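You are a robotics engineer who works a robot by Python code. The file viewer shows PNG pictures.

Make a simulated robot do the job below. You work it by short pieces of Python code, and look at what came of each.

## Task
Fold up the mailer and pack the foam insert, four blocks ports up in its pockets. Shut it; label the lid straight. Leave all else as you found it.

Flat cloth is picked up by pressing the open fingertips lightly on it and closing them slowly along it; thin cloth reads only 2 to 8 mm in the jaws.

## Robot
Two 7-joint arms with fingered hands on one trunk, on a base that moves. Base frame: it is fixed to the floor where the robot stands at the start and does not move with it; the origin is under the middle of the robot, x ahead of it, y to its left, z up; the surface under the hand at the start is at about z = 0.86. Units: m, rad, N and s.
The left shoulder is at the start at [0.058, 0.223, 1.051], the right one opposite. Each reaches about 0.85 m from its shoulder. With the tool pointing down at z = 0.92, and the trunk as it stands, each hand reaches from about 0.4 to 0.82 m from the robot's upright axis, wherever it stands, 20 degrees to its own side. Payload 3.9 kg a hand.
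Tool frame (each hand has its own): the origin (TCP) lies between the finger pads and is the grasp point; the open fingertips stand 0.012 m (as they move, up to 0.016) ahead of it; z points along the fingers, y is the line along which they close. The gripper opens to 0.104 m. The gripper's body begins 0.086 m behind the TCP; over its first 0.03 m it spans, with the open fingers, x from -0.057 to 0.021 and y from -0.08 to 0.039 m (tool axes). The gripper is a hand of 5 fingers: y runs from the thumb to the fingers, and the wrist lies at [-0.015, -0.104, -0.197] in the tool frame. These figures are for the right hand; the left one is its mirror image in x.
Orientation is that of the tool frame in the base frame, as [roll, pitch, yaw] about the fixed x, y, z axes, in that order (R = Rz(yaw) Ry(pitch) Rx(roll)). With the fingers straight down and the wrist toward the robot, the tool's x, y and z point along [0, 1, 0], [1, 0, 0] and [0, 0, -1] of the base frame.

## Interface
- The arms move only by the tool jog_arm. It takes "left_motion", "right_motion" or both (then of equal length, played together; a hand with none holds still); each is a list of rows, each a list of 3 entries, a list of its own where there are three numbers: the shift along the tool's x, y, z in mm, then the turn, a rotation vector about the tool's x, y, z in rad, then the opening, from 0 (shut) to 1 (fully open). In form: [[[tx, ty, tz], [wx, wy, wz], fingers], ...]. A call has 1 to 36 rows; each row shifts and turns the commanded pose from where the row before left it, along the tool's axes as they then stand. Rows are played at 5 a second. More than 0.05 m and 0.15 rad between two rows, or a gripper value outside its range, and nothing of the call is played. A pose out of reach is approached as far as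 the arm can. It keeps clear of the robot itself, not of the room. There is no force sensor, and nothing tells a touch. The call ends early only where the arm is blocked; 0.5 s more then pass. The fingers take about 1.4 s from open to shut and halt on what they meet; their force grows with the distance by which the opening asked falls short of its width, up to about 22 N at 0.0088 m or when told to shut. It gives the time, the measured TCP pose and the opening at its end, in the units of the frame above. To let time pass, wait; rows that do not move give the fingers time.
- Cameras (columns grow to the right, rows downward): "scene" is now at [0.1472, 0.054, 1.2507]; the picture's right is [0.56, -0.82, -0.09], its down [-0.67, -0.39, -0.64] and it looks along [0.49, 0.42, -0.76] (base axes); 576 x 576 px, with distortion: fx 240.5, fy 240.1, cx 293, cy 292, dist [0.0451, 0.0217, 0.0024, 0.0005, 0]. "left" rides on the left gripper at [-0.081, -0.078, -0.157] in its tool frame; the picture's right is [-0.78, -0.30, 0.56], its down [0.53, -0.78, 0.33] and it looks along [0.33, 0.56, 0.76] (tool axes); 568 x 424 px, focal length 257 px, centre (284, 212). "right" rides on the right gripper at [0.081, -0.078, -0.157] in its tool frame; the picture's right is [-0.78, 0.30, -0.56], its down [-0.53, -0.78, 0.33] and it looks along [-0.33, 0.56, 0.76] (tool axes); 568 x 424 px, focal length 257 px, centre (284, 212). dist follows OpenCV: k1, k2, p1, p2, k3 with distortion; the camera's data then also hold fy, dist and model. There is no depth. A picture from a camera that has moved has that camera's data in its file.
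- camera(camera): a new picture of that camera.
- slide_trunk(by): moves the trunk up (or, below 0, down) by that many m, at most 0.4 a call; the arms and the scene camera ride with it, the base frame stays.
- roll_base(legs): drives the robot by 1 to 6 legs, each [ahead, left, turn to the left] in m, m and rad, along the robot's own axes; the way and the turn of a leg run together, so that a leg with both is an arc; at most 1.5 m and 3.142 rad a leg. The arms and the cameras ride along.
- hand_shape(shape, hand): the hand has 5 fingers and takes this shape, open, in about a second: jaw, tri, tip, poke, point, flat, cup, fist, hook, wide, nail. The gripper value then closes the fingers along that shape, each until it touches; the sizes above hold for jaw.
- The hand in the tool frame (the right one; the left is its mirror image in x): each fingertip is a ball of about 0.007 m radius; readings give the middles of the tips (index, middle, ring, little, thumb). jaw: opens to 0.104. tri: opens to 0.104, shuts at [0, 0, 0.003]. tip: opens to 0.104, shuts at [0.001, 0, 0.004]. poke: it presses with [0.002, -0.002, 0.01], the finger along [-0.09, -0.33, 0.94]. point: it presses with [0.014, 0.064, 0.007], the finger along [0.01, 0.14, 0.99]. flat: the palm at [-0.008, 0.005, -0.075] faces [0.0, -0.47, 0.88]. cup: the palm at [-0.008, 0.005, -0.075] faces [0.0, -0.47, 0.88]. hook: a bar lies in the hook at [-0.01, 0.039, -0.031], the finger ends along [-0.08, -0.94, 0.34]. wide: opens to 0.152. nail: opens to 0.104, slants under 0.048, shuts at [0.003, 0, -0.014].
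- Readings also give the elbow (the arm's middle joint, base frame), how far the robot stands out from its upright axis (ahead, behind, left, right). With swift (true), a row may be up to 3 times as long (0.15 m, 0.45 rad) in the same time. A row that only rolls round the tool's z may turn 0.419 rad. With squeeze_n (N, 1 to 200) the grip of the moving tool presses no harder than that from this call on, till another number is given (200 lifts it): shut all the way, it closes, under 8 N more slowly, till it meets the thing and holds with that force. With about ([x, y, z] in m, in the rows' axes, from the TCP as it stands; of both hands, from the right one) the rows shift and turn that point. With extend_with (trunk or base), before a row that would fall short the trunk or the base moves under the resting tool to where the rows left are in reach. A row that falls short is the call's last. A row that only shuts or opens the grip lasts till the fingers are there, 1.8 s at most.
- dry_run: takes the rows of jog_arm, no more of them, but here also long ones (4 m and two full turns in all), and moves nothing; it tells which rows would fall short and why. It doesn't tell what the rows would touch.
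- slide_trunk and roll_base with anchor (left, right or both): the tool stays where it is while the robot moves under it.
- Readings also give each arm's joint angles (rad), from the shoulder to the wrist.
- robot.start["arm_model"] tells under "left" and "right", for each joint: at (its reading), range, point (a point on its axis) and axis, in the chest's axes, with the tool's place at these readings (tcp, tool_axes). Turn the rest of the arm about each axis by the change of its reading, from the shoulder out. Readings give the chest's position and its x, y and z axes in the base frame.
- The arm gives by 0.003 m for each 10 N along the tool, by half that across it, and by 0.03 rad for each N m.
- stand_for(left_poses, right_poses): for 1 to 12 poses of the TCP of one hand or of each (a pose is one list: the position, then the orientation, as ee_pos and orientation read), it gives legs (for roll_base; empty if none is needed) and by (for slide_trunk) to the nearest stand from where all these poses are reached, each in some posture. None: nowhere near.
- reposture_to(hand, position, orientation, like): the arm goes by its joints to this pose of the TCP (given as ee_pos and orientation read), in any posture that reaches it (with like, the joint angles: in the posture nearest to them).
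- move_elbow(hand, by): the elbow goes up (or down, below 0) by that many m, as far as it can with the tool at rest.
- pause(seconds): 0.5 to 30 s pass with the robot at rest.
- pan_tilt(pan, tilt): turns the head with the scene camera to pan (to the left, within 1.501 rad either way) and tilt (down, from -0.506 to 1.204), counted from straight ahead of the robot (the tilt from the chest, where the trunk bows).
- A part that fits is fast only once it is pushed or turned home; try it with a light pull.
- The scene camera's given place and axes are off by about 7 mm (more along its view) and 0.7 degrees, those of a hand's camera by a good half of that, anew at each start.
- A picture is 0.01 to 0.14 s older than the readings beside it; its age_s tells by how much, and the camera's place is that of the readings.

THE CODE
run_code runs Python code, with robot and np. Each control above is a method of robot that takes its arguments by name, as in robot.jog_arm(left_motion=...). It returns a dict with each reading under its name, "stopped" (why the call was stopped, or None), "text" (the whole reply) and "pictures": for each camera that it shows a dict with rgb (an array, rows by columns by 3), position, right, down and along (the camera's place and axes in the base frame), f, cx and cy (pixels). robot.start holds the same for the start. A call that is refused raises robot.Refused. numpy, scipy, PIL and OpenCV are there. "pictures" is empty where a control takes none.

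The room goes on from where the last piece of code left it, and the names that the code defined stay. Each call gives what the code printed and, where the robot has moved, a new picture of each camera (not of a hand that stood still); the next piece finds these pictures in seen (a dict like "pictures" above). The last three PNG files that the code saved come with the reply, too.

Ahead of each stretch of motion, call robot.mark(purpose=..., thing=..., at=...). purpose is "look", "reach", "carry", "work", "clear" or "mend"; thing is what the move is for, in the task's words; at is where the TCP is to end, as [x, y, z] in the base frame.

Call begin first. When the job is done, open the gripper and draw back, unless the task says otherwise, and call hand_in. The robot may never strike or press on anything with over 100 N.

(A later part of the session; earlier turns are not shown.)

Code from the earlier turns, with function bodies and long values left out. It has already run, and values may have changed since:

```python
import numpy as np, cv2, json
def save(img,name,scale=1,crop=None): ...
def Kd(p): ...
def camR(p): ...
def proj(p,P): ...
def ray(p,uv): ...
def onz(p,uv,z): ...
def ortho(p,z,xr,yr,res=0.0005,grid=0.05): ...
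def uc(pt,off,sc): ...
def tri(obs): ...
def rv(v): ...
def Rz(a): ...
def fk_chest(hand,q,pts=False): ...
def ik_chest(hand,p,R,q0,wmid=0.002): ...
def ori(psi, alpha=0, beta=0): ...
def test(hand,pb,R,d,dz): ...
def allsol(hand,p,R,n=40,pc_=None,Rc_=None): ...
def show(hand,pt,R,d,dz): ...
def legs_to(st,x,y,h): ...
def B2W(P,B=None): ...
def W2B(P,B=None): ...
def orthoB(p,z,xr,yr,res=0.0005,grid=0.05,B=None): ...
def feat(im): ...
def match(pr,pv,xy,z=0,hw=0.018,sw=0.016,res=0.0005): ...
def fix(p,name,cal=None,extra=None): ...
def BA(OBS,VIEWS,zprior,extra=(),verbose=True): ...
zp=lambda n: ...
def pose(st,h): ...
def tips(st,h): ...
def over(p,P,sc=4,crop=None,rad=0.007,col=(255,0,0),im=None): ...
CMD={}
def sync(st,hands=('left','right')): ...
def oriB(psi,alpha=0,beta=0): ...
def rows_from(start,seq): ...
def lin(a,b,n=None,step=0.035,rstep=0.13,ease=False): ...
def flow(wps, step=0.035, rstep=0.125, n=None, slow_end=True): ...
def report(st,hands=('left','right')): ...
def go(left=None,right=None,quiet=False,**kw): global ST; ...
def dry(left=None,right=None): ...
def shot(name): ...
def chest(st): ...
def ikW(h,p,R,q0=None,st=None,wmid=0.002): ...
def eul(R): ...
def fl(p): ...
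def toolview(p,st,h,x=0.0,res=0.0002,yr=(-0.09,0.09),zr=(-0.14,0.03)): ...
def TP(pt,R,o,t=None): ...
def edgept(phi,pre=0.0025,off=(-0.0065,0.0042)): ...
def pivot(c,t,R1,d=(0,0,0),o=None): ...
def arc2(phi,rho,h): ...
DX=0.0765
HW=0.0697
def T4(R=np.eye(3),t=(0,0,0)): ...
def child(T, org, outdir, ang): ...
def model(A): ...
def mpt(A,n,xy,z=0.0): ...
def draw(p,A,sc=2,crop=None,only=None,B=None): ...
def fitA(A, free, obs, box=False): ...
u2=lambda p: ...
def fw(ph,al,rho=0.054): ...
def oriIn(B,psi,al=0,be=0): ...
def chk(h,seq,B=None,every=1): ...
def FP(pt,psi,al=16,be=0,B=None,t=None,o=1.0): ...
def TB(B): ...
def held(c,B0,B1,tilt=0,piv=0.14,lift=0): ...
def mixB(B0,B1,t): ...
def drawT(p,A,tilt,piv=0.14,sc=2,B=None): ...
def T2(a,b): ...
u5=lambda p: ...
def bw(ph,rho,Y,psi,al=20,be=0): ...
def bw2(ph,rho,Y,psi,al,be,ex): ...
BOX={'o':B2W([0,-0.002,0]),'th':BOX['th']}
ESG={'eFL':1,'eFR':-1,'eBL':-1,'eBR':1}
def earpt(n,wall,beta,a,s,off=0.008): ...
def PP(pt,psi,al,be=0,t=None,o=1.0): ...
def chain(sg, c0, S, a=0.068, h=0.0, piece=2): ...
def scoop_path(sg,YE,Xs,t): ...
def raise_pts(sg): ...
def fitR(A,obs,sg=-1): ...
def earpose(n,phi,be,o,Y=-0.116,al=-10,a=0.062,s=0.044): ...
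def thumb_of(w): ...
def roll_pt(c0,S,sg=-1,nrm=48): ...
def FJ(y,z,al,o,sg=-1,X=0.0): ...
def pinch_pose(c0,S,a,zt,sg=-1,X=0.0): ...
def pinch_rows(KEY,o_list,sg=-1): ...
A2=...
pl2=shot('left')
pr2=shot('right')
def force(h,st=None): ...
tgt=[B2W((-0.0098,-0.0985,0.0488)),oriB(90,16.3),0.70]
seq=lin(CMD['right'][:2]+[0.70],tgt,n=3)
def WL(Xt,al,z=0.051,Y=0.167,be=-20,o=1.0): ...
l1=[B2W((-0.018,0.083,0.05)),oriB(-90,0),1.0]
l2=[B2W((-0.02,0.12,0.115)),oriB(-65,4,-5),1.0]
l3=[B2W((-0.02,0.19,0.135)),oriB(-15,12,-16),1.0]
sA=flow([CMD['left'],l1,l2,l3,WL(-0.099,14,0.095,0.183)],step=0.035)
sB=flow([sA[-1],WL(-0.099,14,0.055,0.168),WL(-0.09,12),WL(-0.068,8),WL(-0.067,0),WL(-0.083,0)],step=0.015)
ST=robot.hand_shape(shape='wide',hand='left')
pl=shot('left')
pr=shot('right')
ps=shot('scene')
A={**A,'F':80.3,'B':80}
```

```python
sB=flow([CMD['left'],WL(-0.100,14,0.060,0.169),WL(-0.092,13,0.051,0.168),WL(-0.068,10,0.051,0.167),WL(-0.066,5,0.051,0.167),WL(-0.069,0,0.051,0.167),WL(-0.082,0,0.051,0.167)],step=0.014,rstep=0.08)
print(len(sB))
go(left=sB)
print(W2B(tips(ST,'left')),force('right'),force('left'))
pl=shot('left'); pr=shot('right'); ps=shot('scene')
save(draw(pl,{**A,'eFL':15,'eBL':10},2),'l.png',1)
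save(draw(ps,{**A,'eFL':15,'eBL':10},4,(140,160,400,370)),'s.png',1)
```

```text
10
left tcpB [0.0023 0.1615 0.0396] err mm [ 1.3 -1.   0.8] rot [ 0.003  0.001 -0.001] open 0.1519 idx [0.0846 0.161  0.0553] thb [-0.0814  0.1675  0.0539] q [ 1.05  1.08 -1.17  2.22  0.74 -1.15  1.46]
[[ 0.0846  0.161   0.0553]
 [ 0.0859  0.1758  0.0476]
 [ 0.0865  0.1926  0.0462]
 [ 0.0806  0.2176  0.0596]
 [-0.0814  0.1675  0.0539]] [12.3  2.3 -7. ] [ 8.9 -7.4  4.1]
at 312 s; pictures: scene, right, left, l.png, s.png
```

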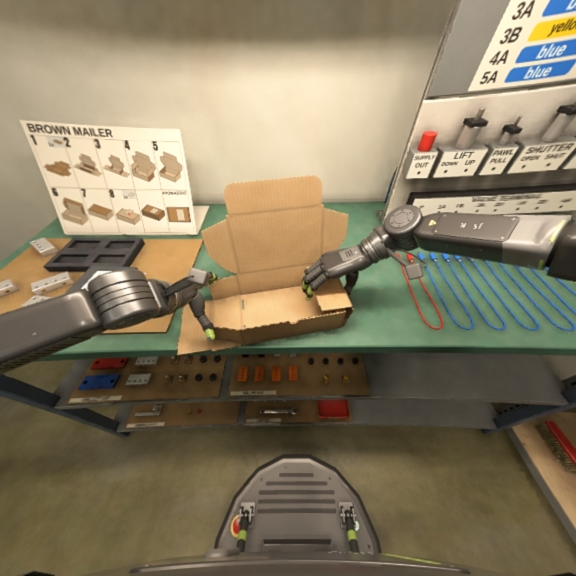

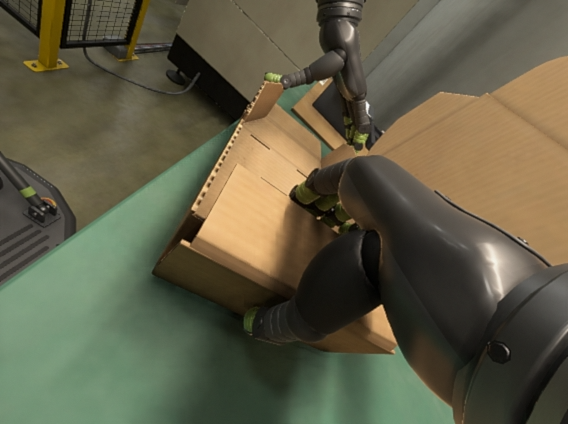

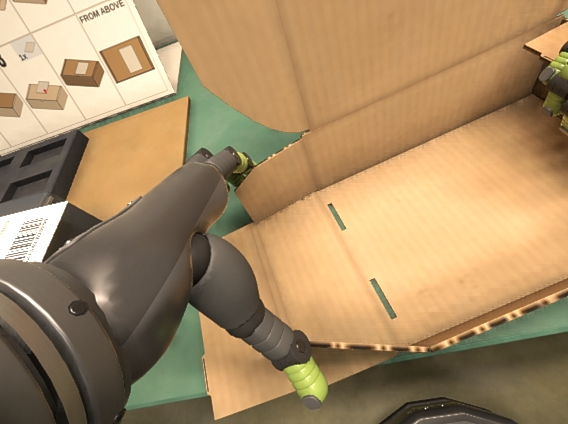

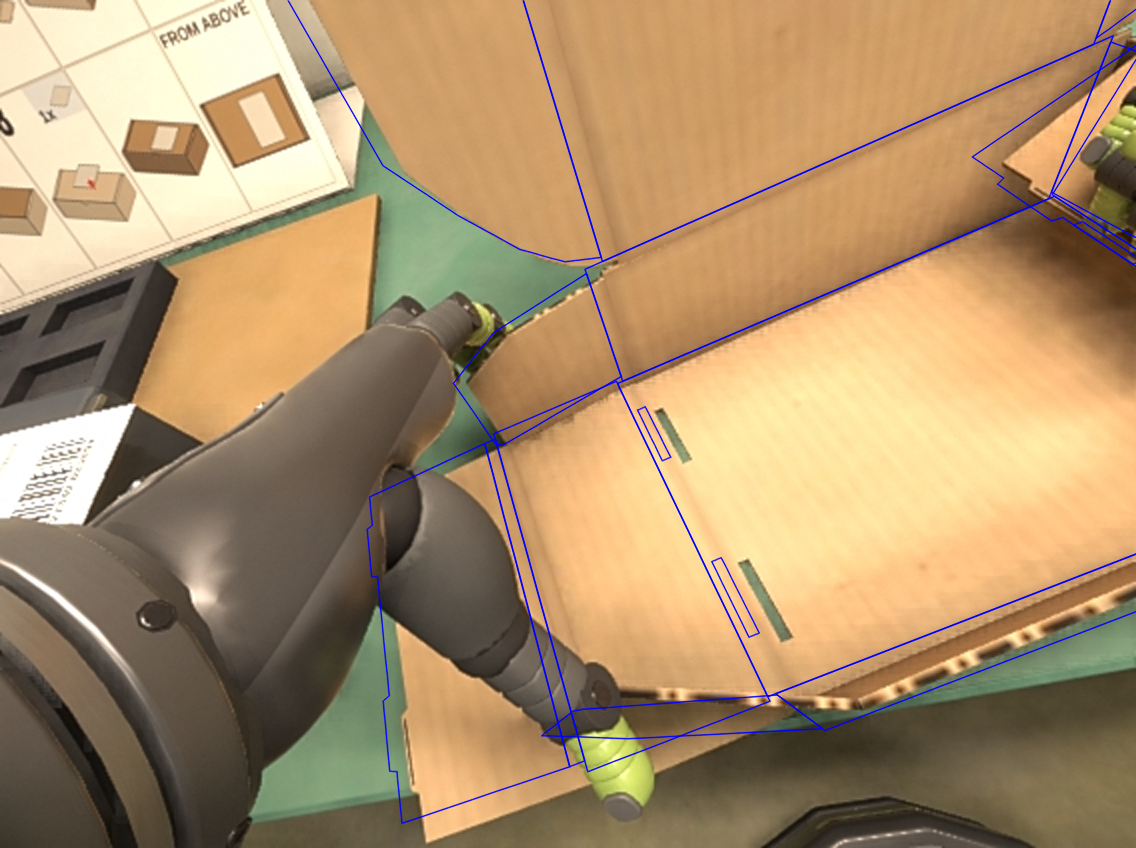

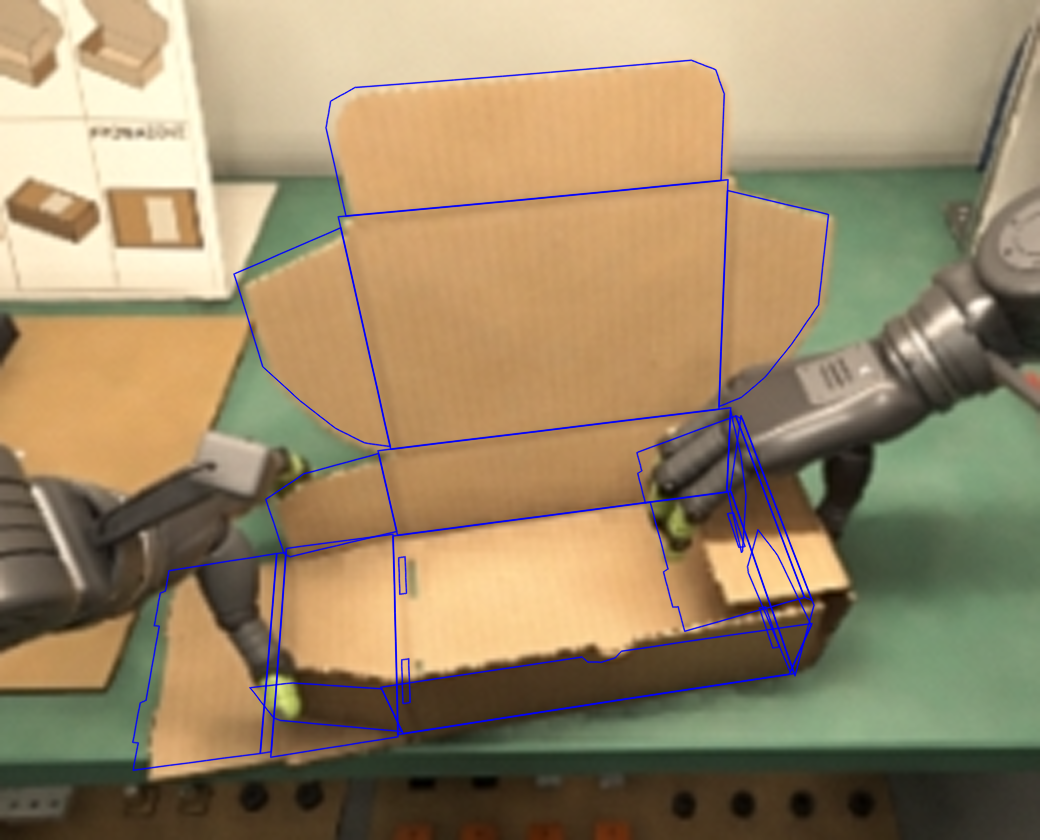

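```python
ST=robot.pause(seconds=0.5); report(ST); print(W2B(tips(ST,'right')))
pl=shot('left'); pr=shot('right'); ps=shot('scene')
save(pr['rgb'],'r.png',4,(130,50,430,380))
save(ps['rgb'],'s.png',9,(280,250,375,345))
save(pl['rgb'],'l.png',2)
```

```text
left tcpB [0.0014 0.163  0.0398] err mm [0.4 0.4 1. ] rot [ 0.002  0.001 -0.001] open 0.1514 idx [0.0839 0.1613 0.0545] thb [-0.0821  0.1684  0.0545] q [ 1.05  1.09 -1.17  2.22  0.74 -1.15  1.46]
right tcpB [-0.0091 -0.0978  0.0467] err mm [ 0.7  0.7 -2.1] rot [-0.002  0.001  0.001] open 0.0732 idx [-0.0145 -0.0559  0.0551] thb [-0.0094 -0.1406  0.0308] q [ 1.68  0.65 -1.94  1.42 -0.47  0.92  1.64]
[[-0.0145 -0.0559  0.0551]
 [ 0.0023 -0.0546  0.0545]
 [ 0.018  -0.056   0.0593]
 [ 0.0325 -0.058   0.0716]
 [-0.0094 -0.1406  0.0308]]
at 312 s; pictures: scene, r.png, s.png, l.png
```

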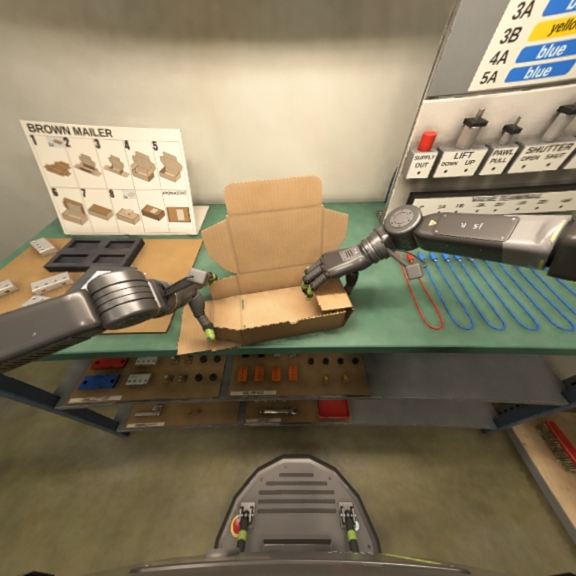

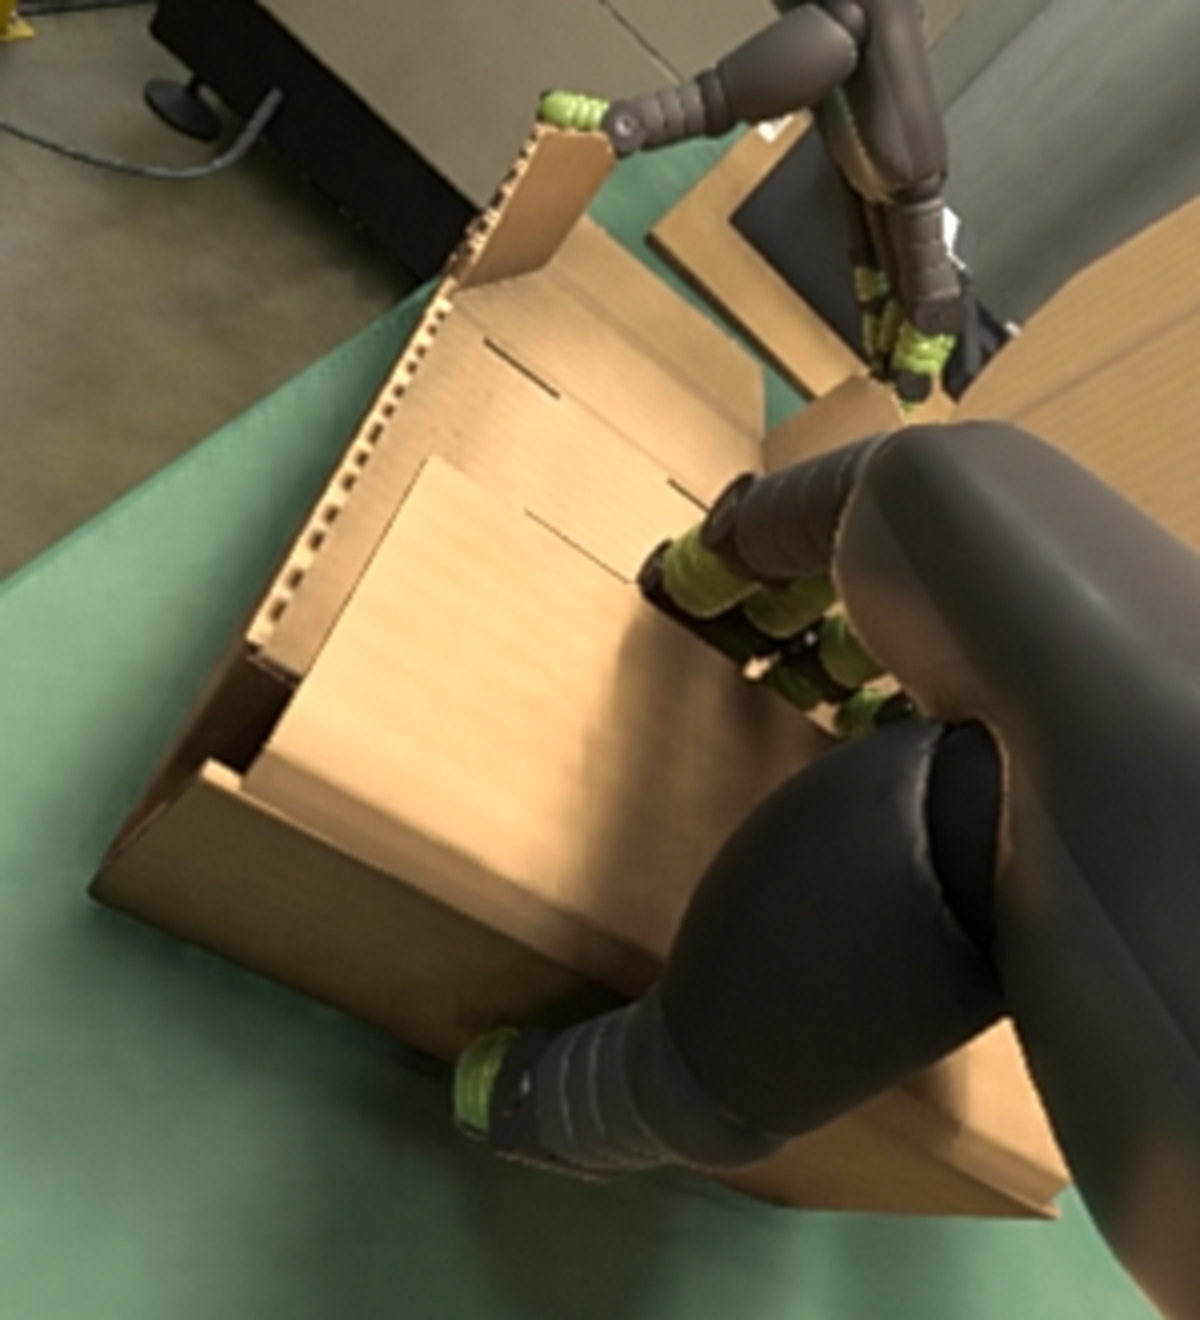

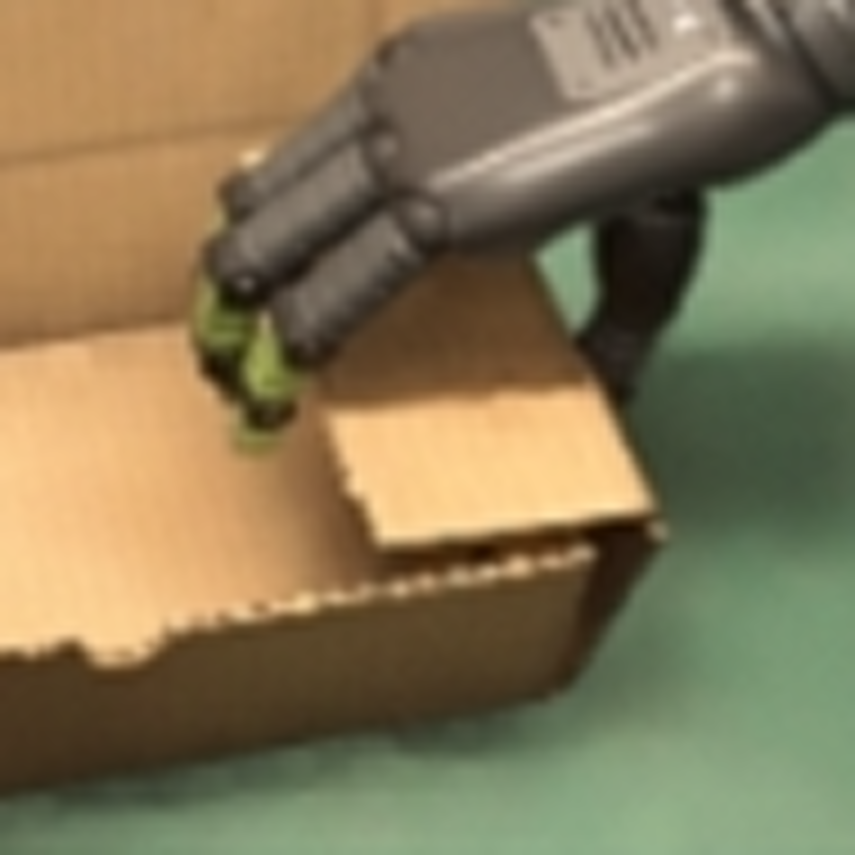

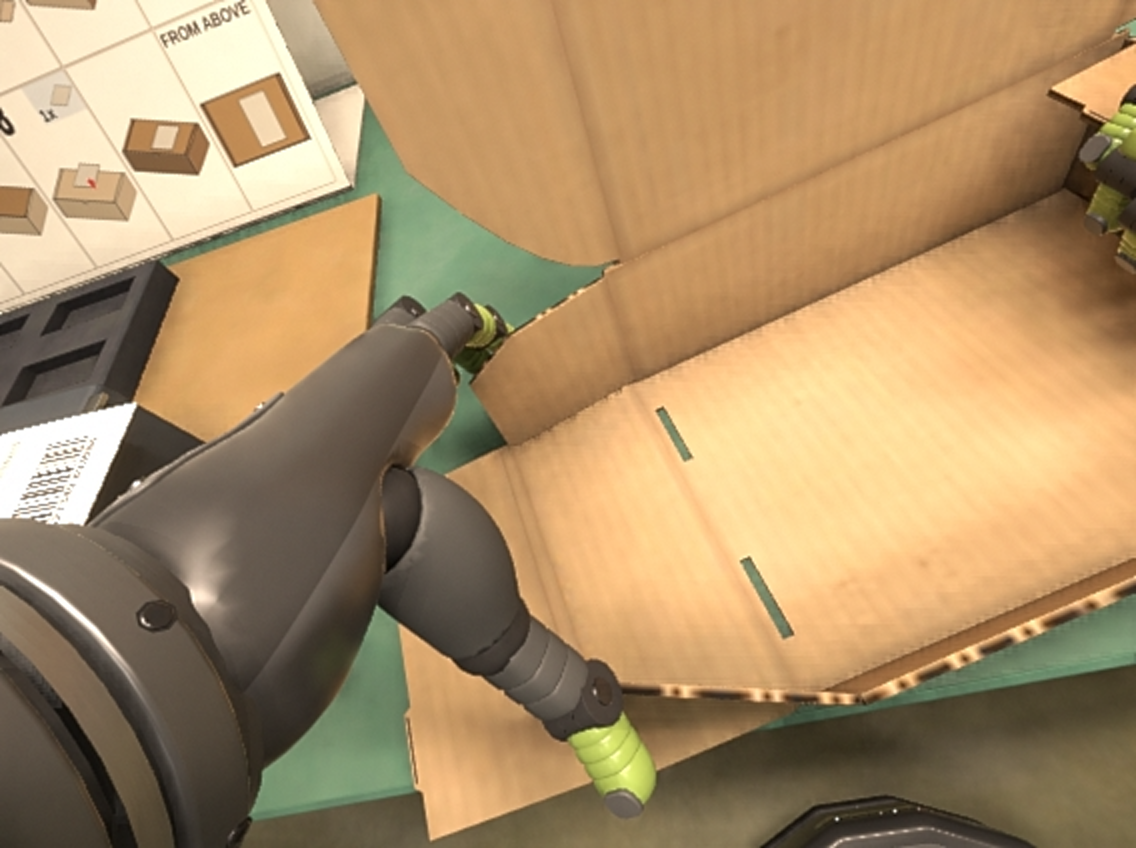

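```python
r4=lambda p:uc(p,(130,50),4)
obs=[(pl,'base',(0.0565,0.1126),u2((660,409))),(pl,'base',(0.0255,0.1126),u2((688,459))),(pl,'base',(-0.0255,0.1126),u2((746,559))),(pl,'base',(-0.0565,0.1126),u2((789,635))),
(pl,'base',(DX,-0.114),u2((1064,190))),(pl,'F',(HW,-0.115),u2((862,698))),(pl,'B',(HW,0.115),u2((607,270))),(pl,'R2',(0.068,0.072),u2((1049,94))),(pl,'eBL',(0.073,ESG['eBL']*0.052),u2((470,383))),(pl,'eBL',(0.0715,ESG['eBL']*0.005),u2((510,445))),
(pr,'R',(0,-0.078),r4((92,890))),(pr,'R',(0.0705,-0.078),r4((203,770))),(pr,'R',(0.0705,0.078),r4((1058,1214))),(pr,'R2',(0.068,-0.072),r4((430,458))),(pr,'R2',(0,-0.0745),r4((266,748))),(pr,'F',(HW,0.115),r4((254,640))),(pr,'base',(-0.0565,0.1126),r4((487,341))),(pr,'base',(-0.0255,0.1126),r4((558,394))),
(pr,'eFL',(0.073,ESG['eFL']*0.052),r4((612,150))),(pr,'eFL',(0.0715,ESG['eFL']*0.005),r4((545,265)))]
A,B1=fitA({**A,'R':76,'R1':40,'R2':55,'eFL':20,'eBL':8},['F','B','R','R1','R2','eFL','eBL'],obs,box=True)
save(draw(pl,A,2,B=B1),'l.png',1); save(draw(pr,A,4,(130,50,430,380),B=B1,only=['R','F','e','base']),'r.png',1)
print(W2B(tips(ST,'right'),B1),W2B(tips(ST,'left'),B1),mpt(A,'R2',(0.068,0)),mpt(A,'R2',(0,0)))
```

```text
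fit {'F': np.float64(86.7), 'B': np.float64(82.3), 'R': np.float64(75.9), 'R1': np.float64(31.5), 'R2': np.float64(75.3), 'eFL': np.float64(22.8), 'eBL': np.float64(6.2), 'dx': np.float64(-0.1), 'dy': np.float64(-7.6), 'dth': np.float64(1.7)} res [-0.5 -0.7 -0.1 -0.6 -0.4 -0.4 -0.2 -0.6 -4.6 -0.4  2.6 -2.  -0.9  0.3 -2.2 -2.5 -0.4  0.4  1.6 -1.  -2.1 -1.4  0.4 -0.5  2.2  0.4 -3.1 -0.5 -1.5 -0.2  0.3
 -1.9 -1.2 -0.9 -0.5 -0.1  1.   0.9 -0.3 -1.8]
[[-0.0159 -0.0477  0.0551]
 [ 0.0009 -0.047   0.0545]
 [ 0.0165 -0.0489  0.0593]
 [ 0.031  -0.0514  0.0716]
 [-0.0134 -0.1326  0.0308]] [[ 0.089   0.1663  0.0545]
 [ 0.0906  0.1822  0.0478]
 [ 0.0918  0.199   0.0463]
 [ 0.0867  0.2241  0.0597]
 [-0.0767  0.1784  0.0545]] [-0.     -0.0655  0.0731] [ 0.     -0.1334  0.0763]
at 312 s; pictures: l.png, r.png
```

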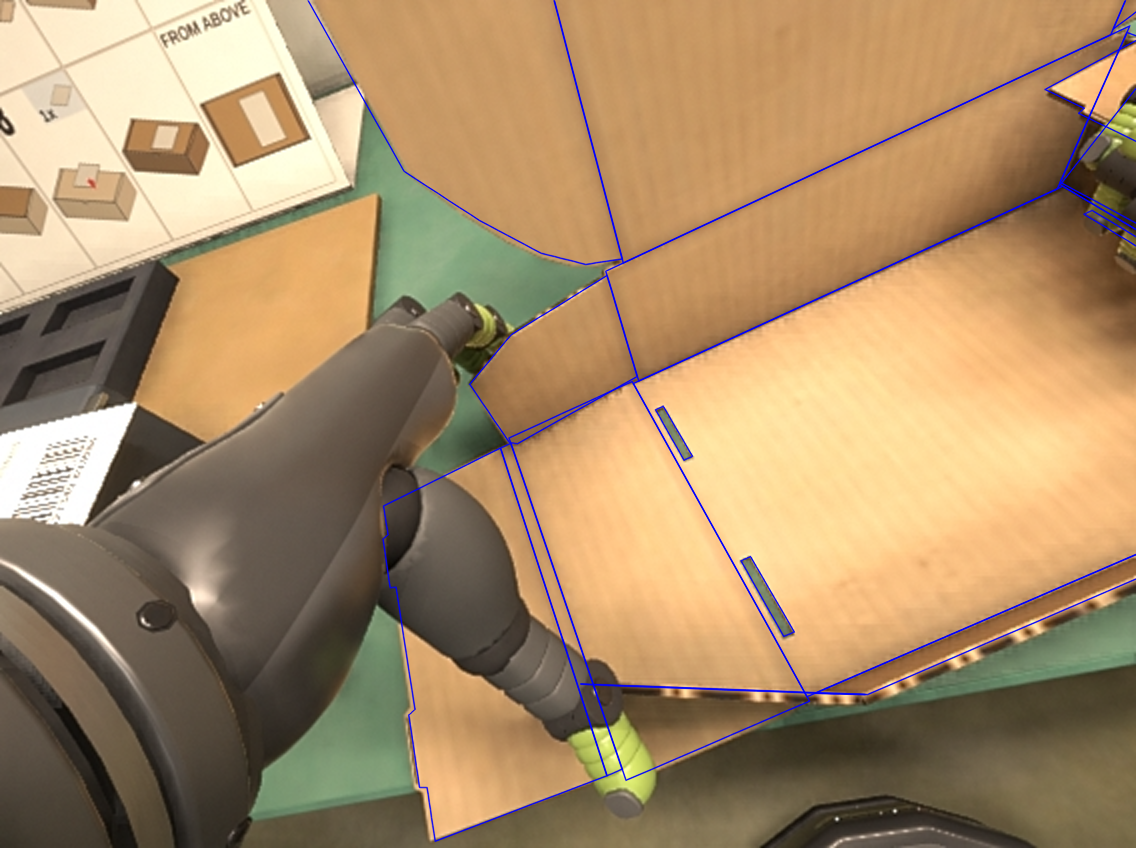

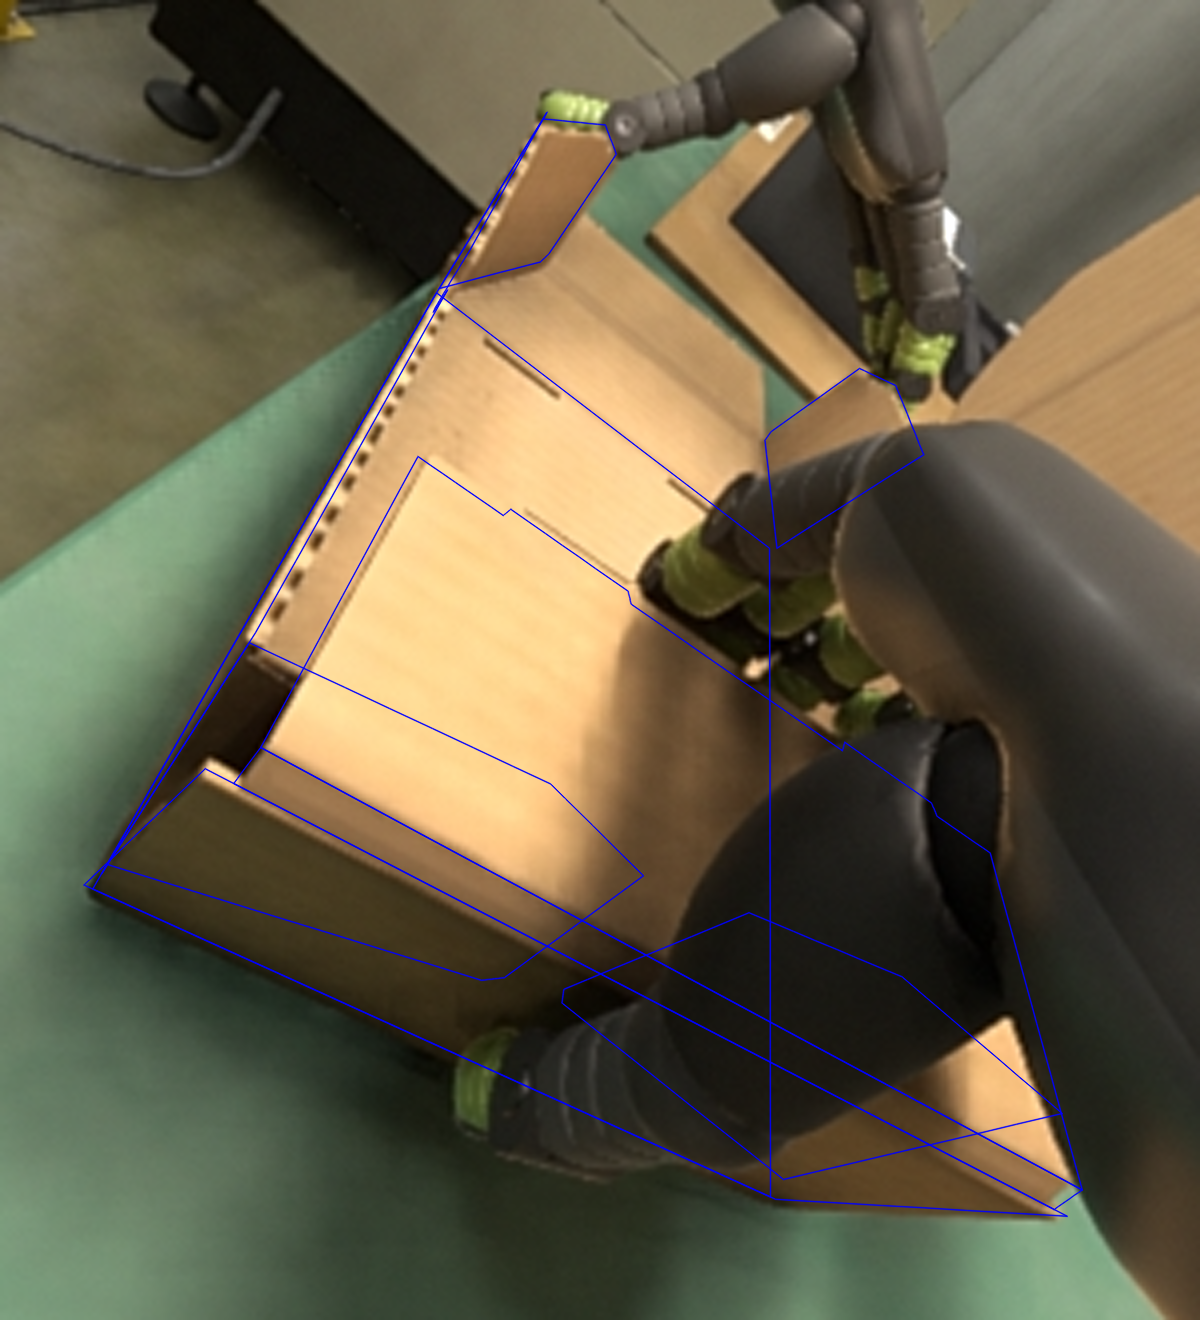

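```python
ST=robot.pause(seconds=1.0); report(ST); print(W2B(tips(ST,'right'),B1))
pl=shot('left'); pr=shot('right'); ps=shot('scene')
save(draw(pl,A,2,B=B1),'l.png',1); save(draw(pr,A,3,(130,50,430,380),B=B1,only=['R','F','base']),'r.png',1)
save(draw(ps,A,9,(280,250,375,345),B=B1,only=['R','F']),'s.png',1)
```

```text
left tcpB [0.0014 0.1619 0.0394] err mm [ 0.4 -0.6  0.6] rot [ 0.003  0.002 -0.001] open 0.1514 idx [0.0838 0.1598 0.055 ] thb [-0.0822  0.167   0.0536] q [ 1.04  1.08 -1.17  2.22  0.74 -1.15  1.46]
right tcpB [-0.0091 -0.0979  0.0469] err mm [ 0.7  0.6 -1.9] rot [-0.002  0.001  0.001] open 0.0751 idx [-0.0145 -0.056   0.0553] thb [-0.0094 -0.1408  0.031 ] q [ 1.68  0.65 -1.94  1.42 -0.47  0.92  1.64]
[[-0.0159 -0.0479  0.0553]
 [ 0.0009 -0.0472  0.0547]
 [ 0.0166 -0.049   0.0595]
 [ 0.031  -0.0515  0.0718]
 [-0.0134 -0.1328  0.031 ]]
at 313 s; pictures: scene, l.png, r.png, s.png
```

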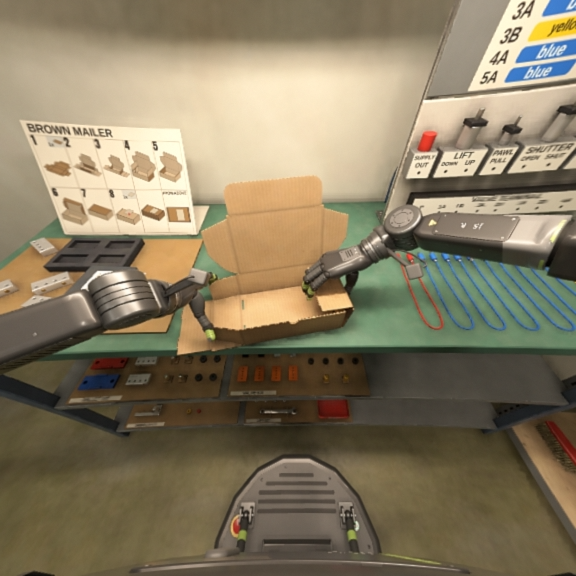

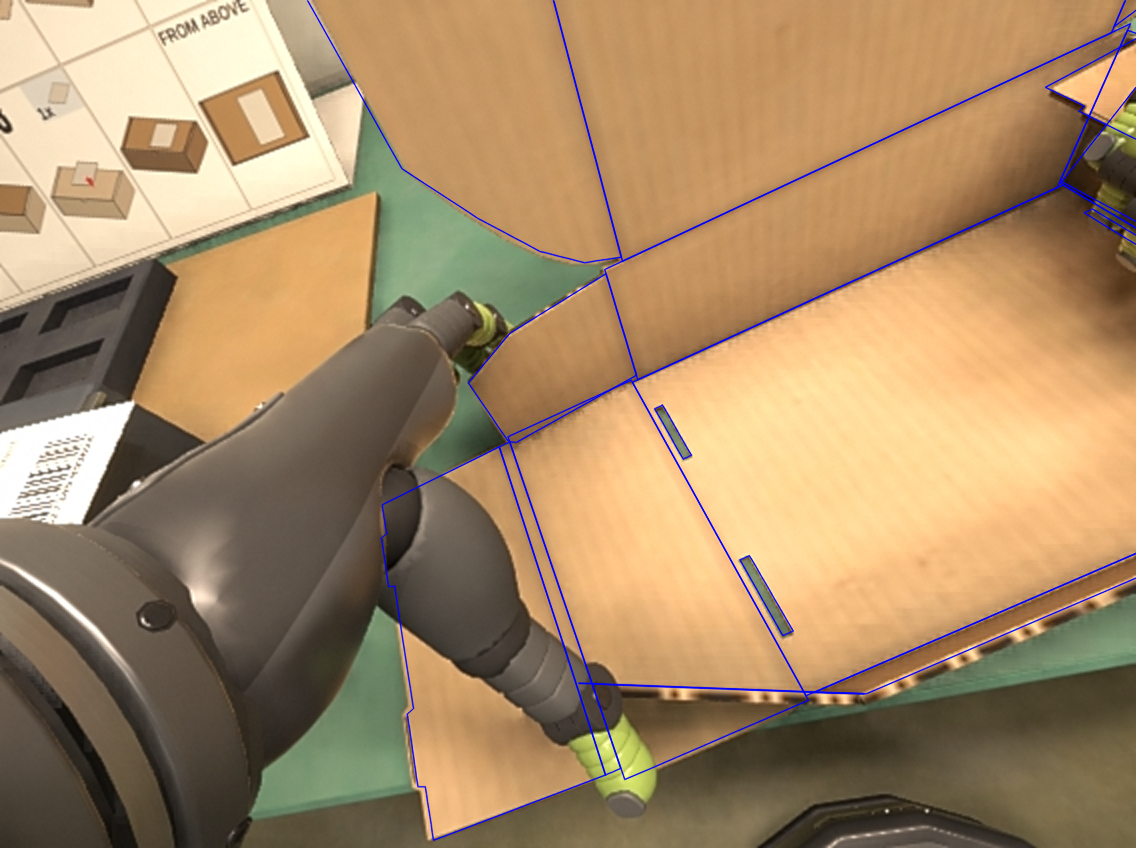

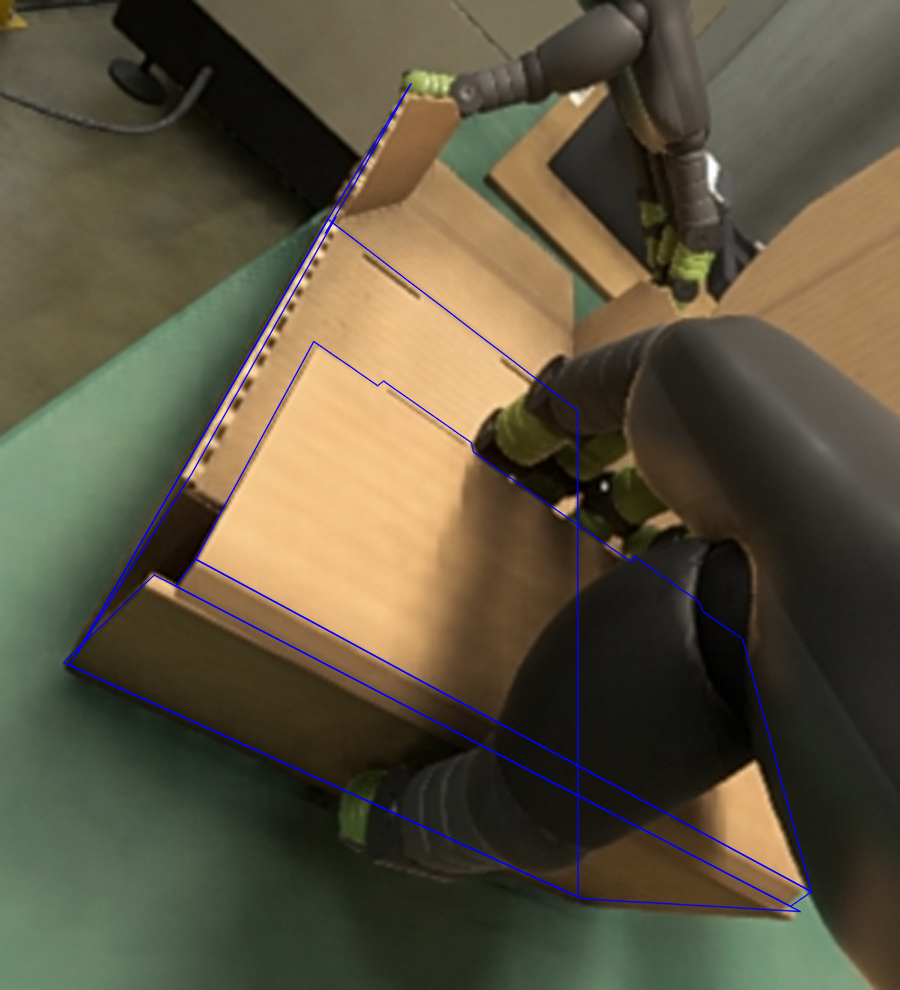

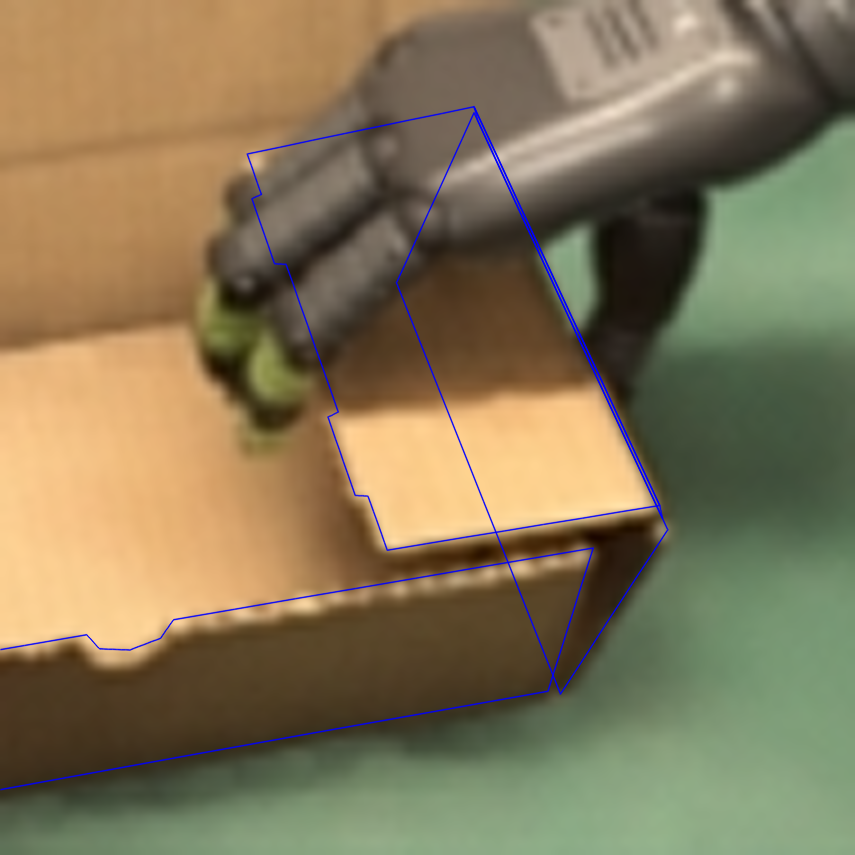

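```python
BOX.update(B1); ANG=dict(A)
O=0.82
c=CMD['right']; R0=c[1]
start=[c[0],c[1],O]
wp=[start,FJ(-0.050,0.082,24,O),FJ(-0.070,0.118,34,O),FJ(-0.108,0.146,42,O),FJ(-0.150,0.146,47,O),FJ(-0.175,0.128,50,O)]
seq=flow(wp,step=0.025); print([np.round(thumb_of(w)[1:],3) for w in seq])
cl=CMD['left']; lt=[cl[0]+Rz(BOX['th'])@np.array([-0.0035,0,0]),cl[1],0.82]
lseq=[[cl[0]+(lt[0]-cl[0])*t,cl[1],o] for t,o in[(0.33,0.94),(0.66,0.88),(1,0.82)]]
robot.mark(purpose='mend',thing='right inner wall of the mailer',at=list(map(float,seq[-1][0])))
go(left=lseq,right=seq)
pl=shot('left'); pr=shot('right'); ps=shot('scene')
A={**ANG,'R':52,'R1':17,'R2':45,'eFL':29,'eBL':20,'B':85,'F':88}
save(draw(pl,A,2),'l.png',1); save(draw(pr,A,3,(130,30,430,380),only=['R','F','base']),'r.png',1)
save(draw(ps,A,4,(140,160,400,370)),'s.png',1)
print(W2B(tips(ST,'left')))
```

```text
[array([-0.14 ,  0.037]), array([-0.145,  0.048]), array([-0.153,  0.061]), array([-0.166,  0.073]), array([-0.183,  0.08 ]), array([-0.203,  0.077]), array([-0.222,  0.072]), array([-0.235,  0.061]), array([-0.241,  0.052])]
left tcpB [0.002  0.1695 0.0397] err mm [-0.7 -0.6  0.9] rot [ 0.002 -0.002  0.002] open 0.1315 idx [0.0744 0.1644 0.0489] thb [-0.0675  0.1729  0.044 ] q [ 1.04  1.09 -1.17  2.24  0.73 -1.16  1.48]
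right tcpB [-0.0109 -0.2103  0.0906] err mm [ 0.1  0.  -1.6] rot [0.003 0.002 0.002] open 0.0857 idx [-0.0173 -0.1746  0.1265] thb [-0.0103 -0.241   0.0506] q [ 1.36  0.72 -1.62  0.87 -0.07  1.6   1.27]
[[ 0.0744  0.1644  0.0489]
 [ 0.0753  0.1797  0.0414]
 [ 0.0727  0.1962  0.0362]
 [ 0.0696  0.2167  0.049 ]
 [-0.0675  0.1729  0.044 ]]
at 317 s; pictures: scene, right, left, l.png, r.png, s.png
```

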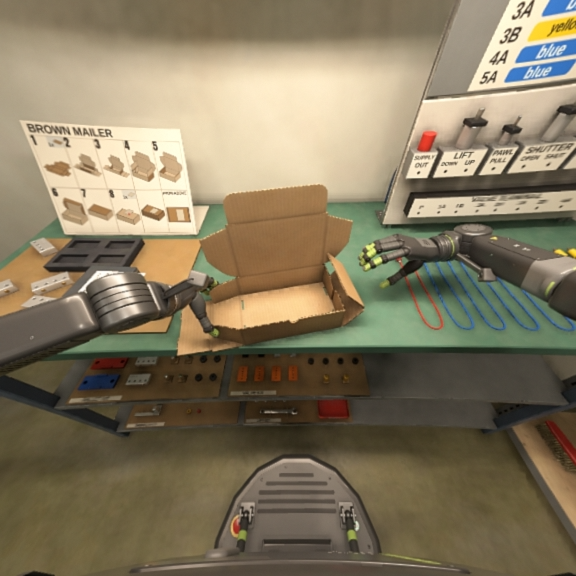

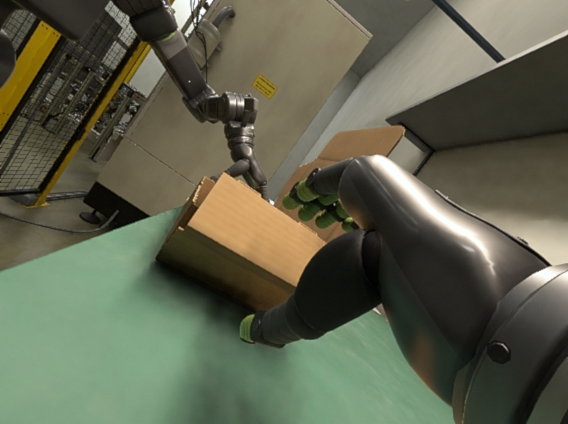

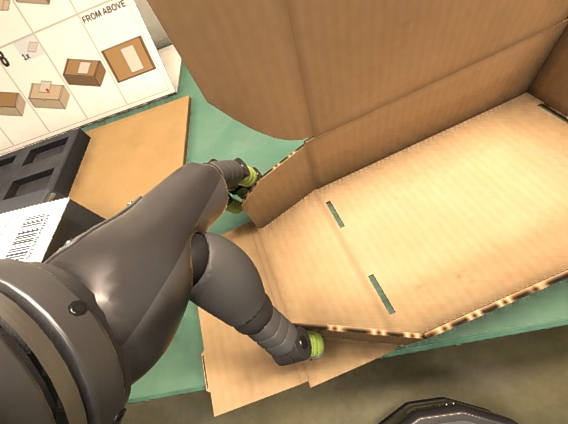

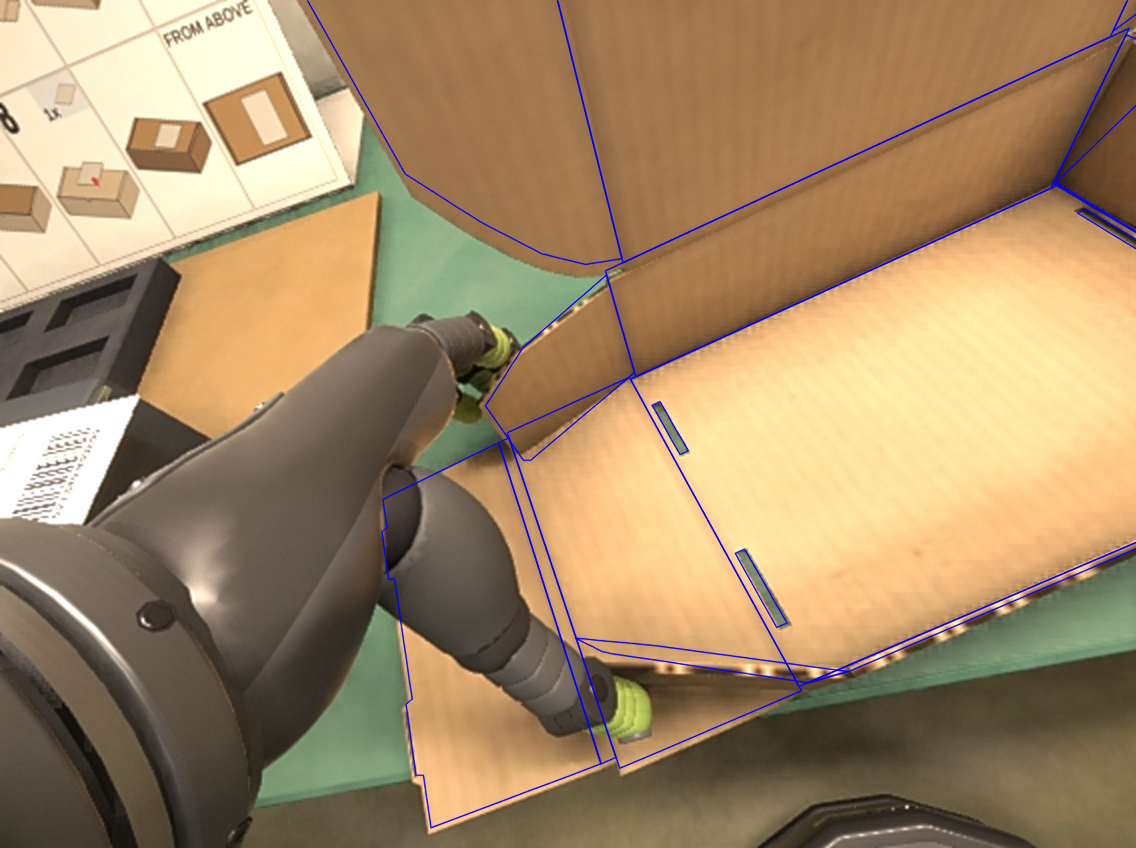

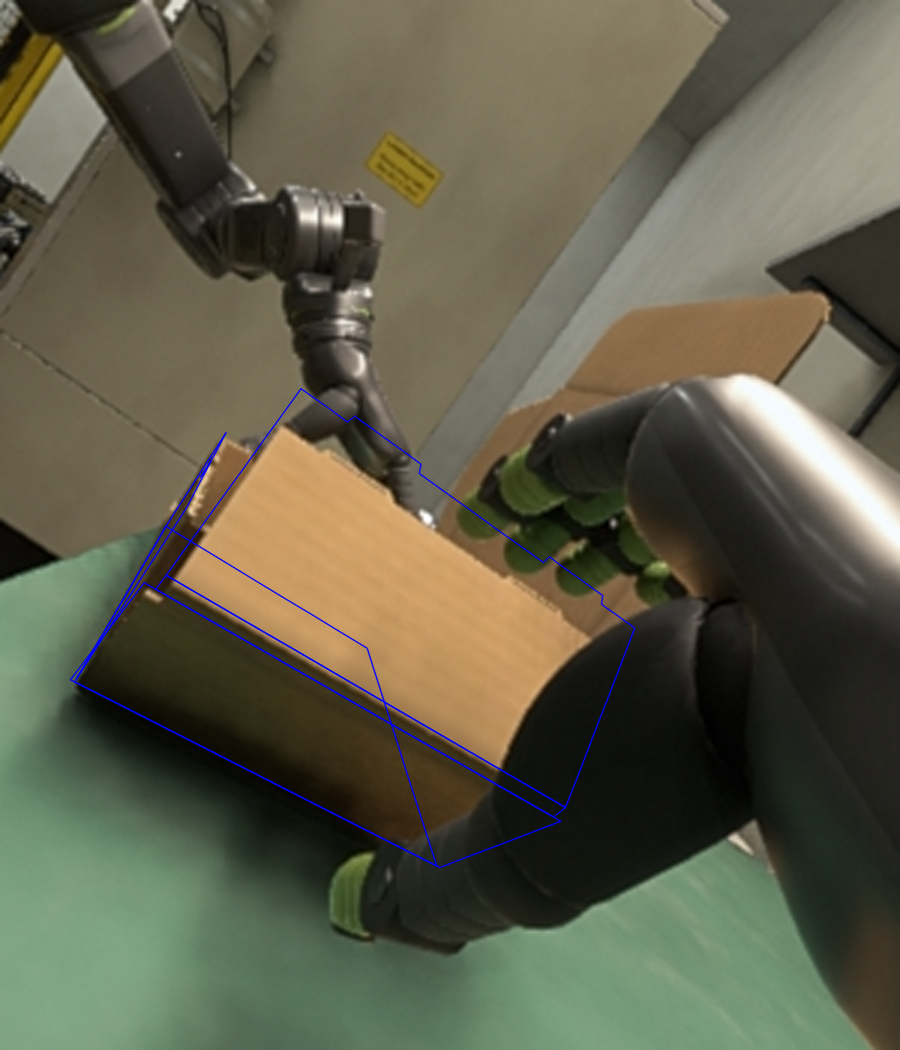

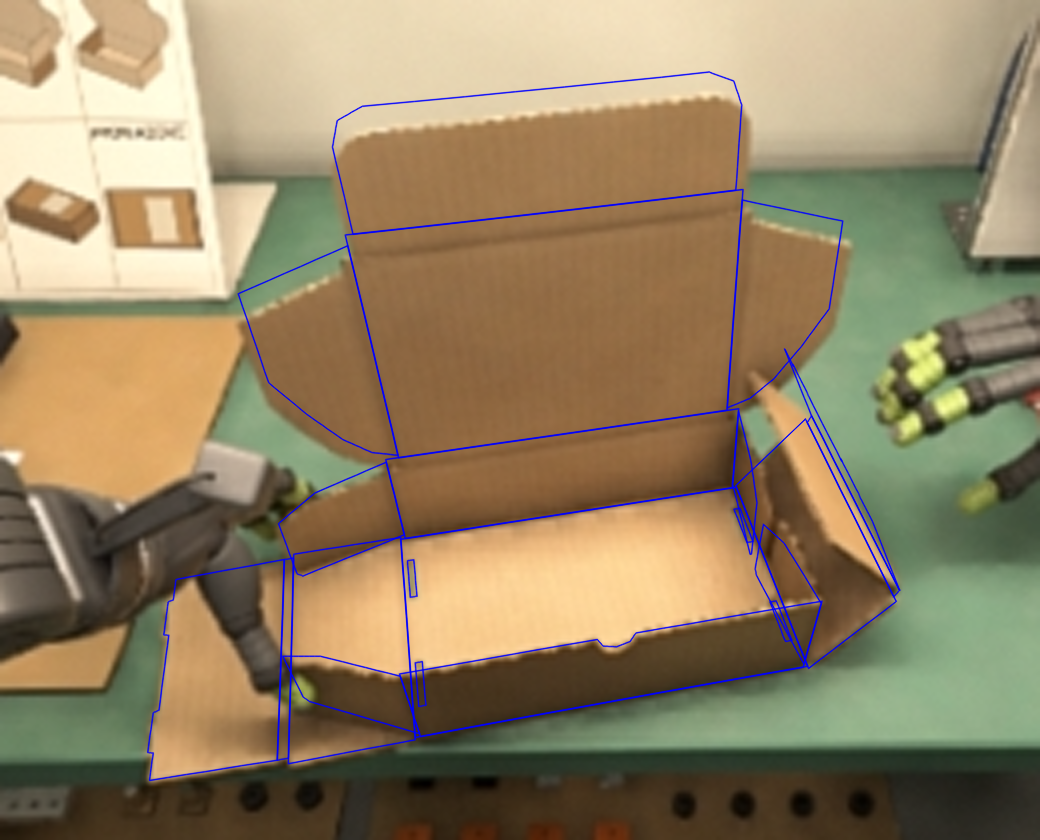

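```python
r3=lambda p:uc(p,(130,30),3); s4=lambda p:uc(p,(140,160),4)
obs=[(pl,'base',(0.0565,0.1126),u2((657,404))),(pl,'base',(0.0255,0.1126),u2((684,453))),(pl,'base',(-0.0255,0.1126),u2((742,551))),(pl,'base',(-0.0565,0.1126),u2((784,627))),
(pl,'F',(HW,-0.115),u2((843,676))),(pl,'B',(HW,0.115),u2((612,280))),(ps,'LID',(0.150,0.107),s4((346,257))),(ps,'DR',(0.061,0.124),s4((851,244))),
(pr,'R',(0,-0.078),r3((77,684))),(pr,'R',(0.0705,-0.078),r3((147,592))),(pr,'R2',(0.068,-0.072),r3((281,426))),(pr,'R2',(0,-0.0745),r3((171,580))),(ps,'R2',(0.068,-0.072),s4((831,541))),(ps,'R2',(0.068,0.072),s4((752,372))),(ps,'R',(0.0705,-0.078),s4((900,602)))]
A,B1=fitA({**A,'R':50,'R1':20,'R2':65},['F','B','R','R1','R2'],obs,box=True)
save(draw(ps,A,9,(280,240,380,345),B=B1),'s.png',1); save(ps['rgb'],'s2.png',9,(280,240,380,345))
print(mpt(A,'R2',(0.068,0)),mpt(A,'R2',(0,0)))
```

```text
fit {'F': np.float64(87.9), 'B': np.float64(91.3), 'R': np.float64(50.2), 'R1': np.float64(31.5), 'R2': np.float64(51.9), 'dx': np.float64(0.6), 'dy': np.float64(0.6), 'dth': np.float64(0.4)} res [-1.5 -0.  -0.9  0.1 -1.7  0.3 -1.5 -0.8  3.5 -2.1 -1.4  1.2 -0.7  0.6  0.4 -1.5 -1.  -0.9 -0.4 -0.3 -1.1 -1.1 -0.6  0.4  0.1  0.3 -0.6 -0.7 -0.8 -0.6]
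[-0.     -0.117   0.1115] [ 0.     -0.164   0.0623]
at 317 s; pictures: s.png, s2.png
```

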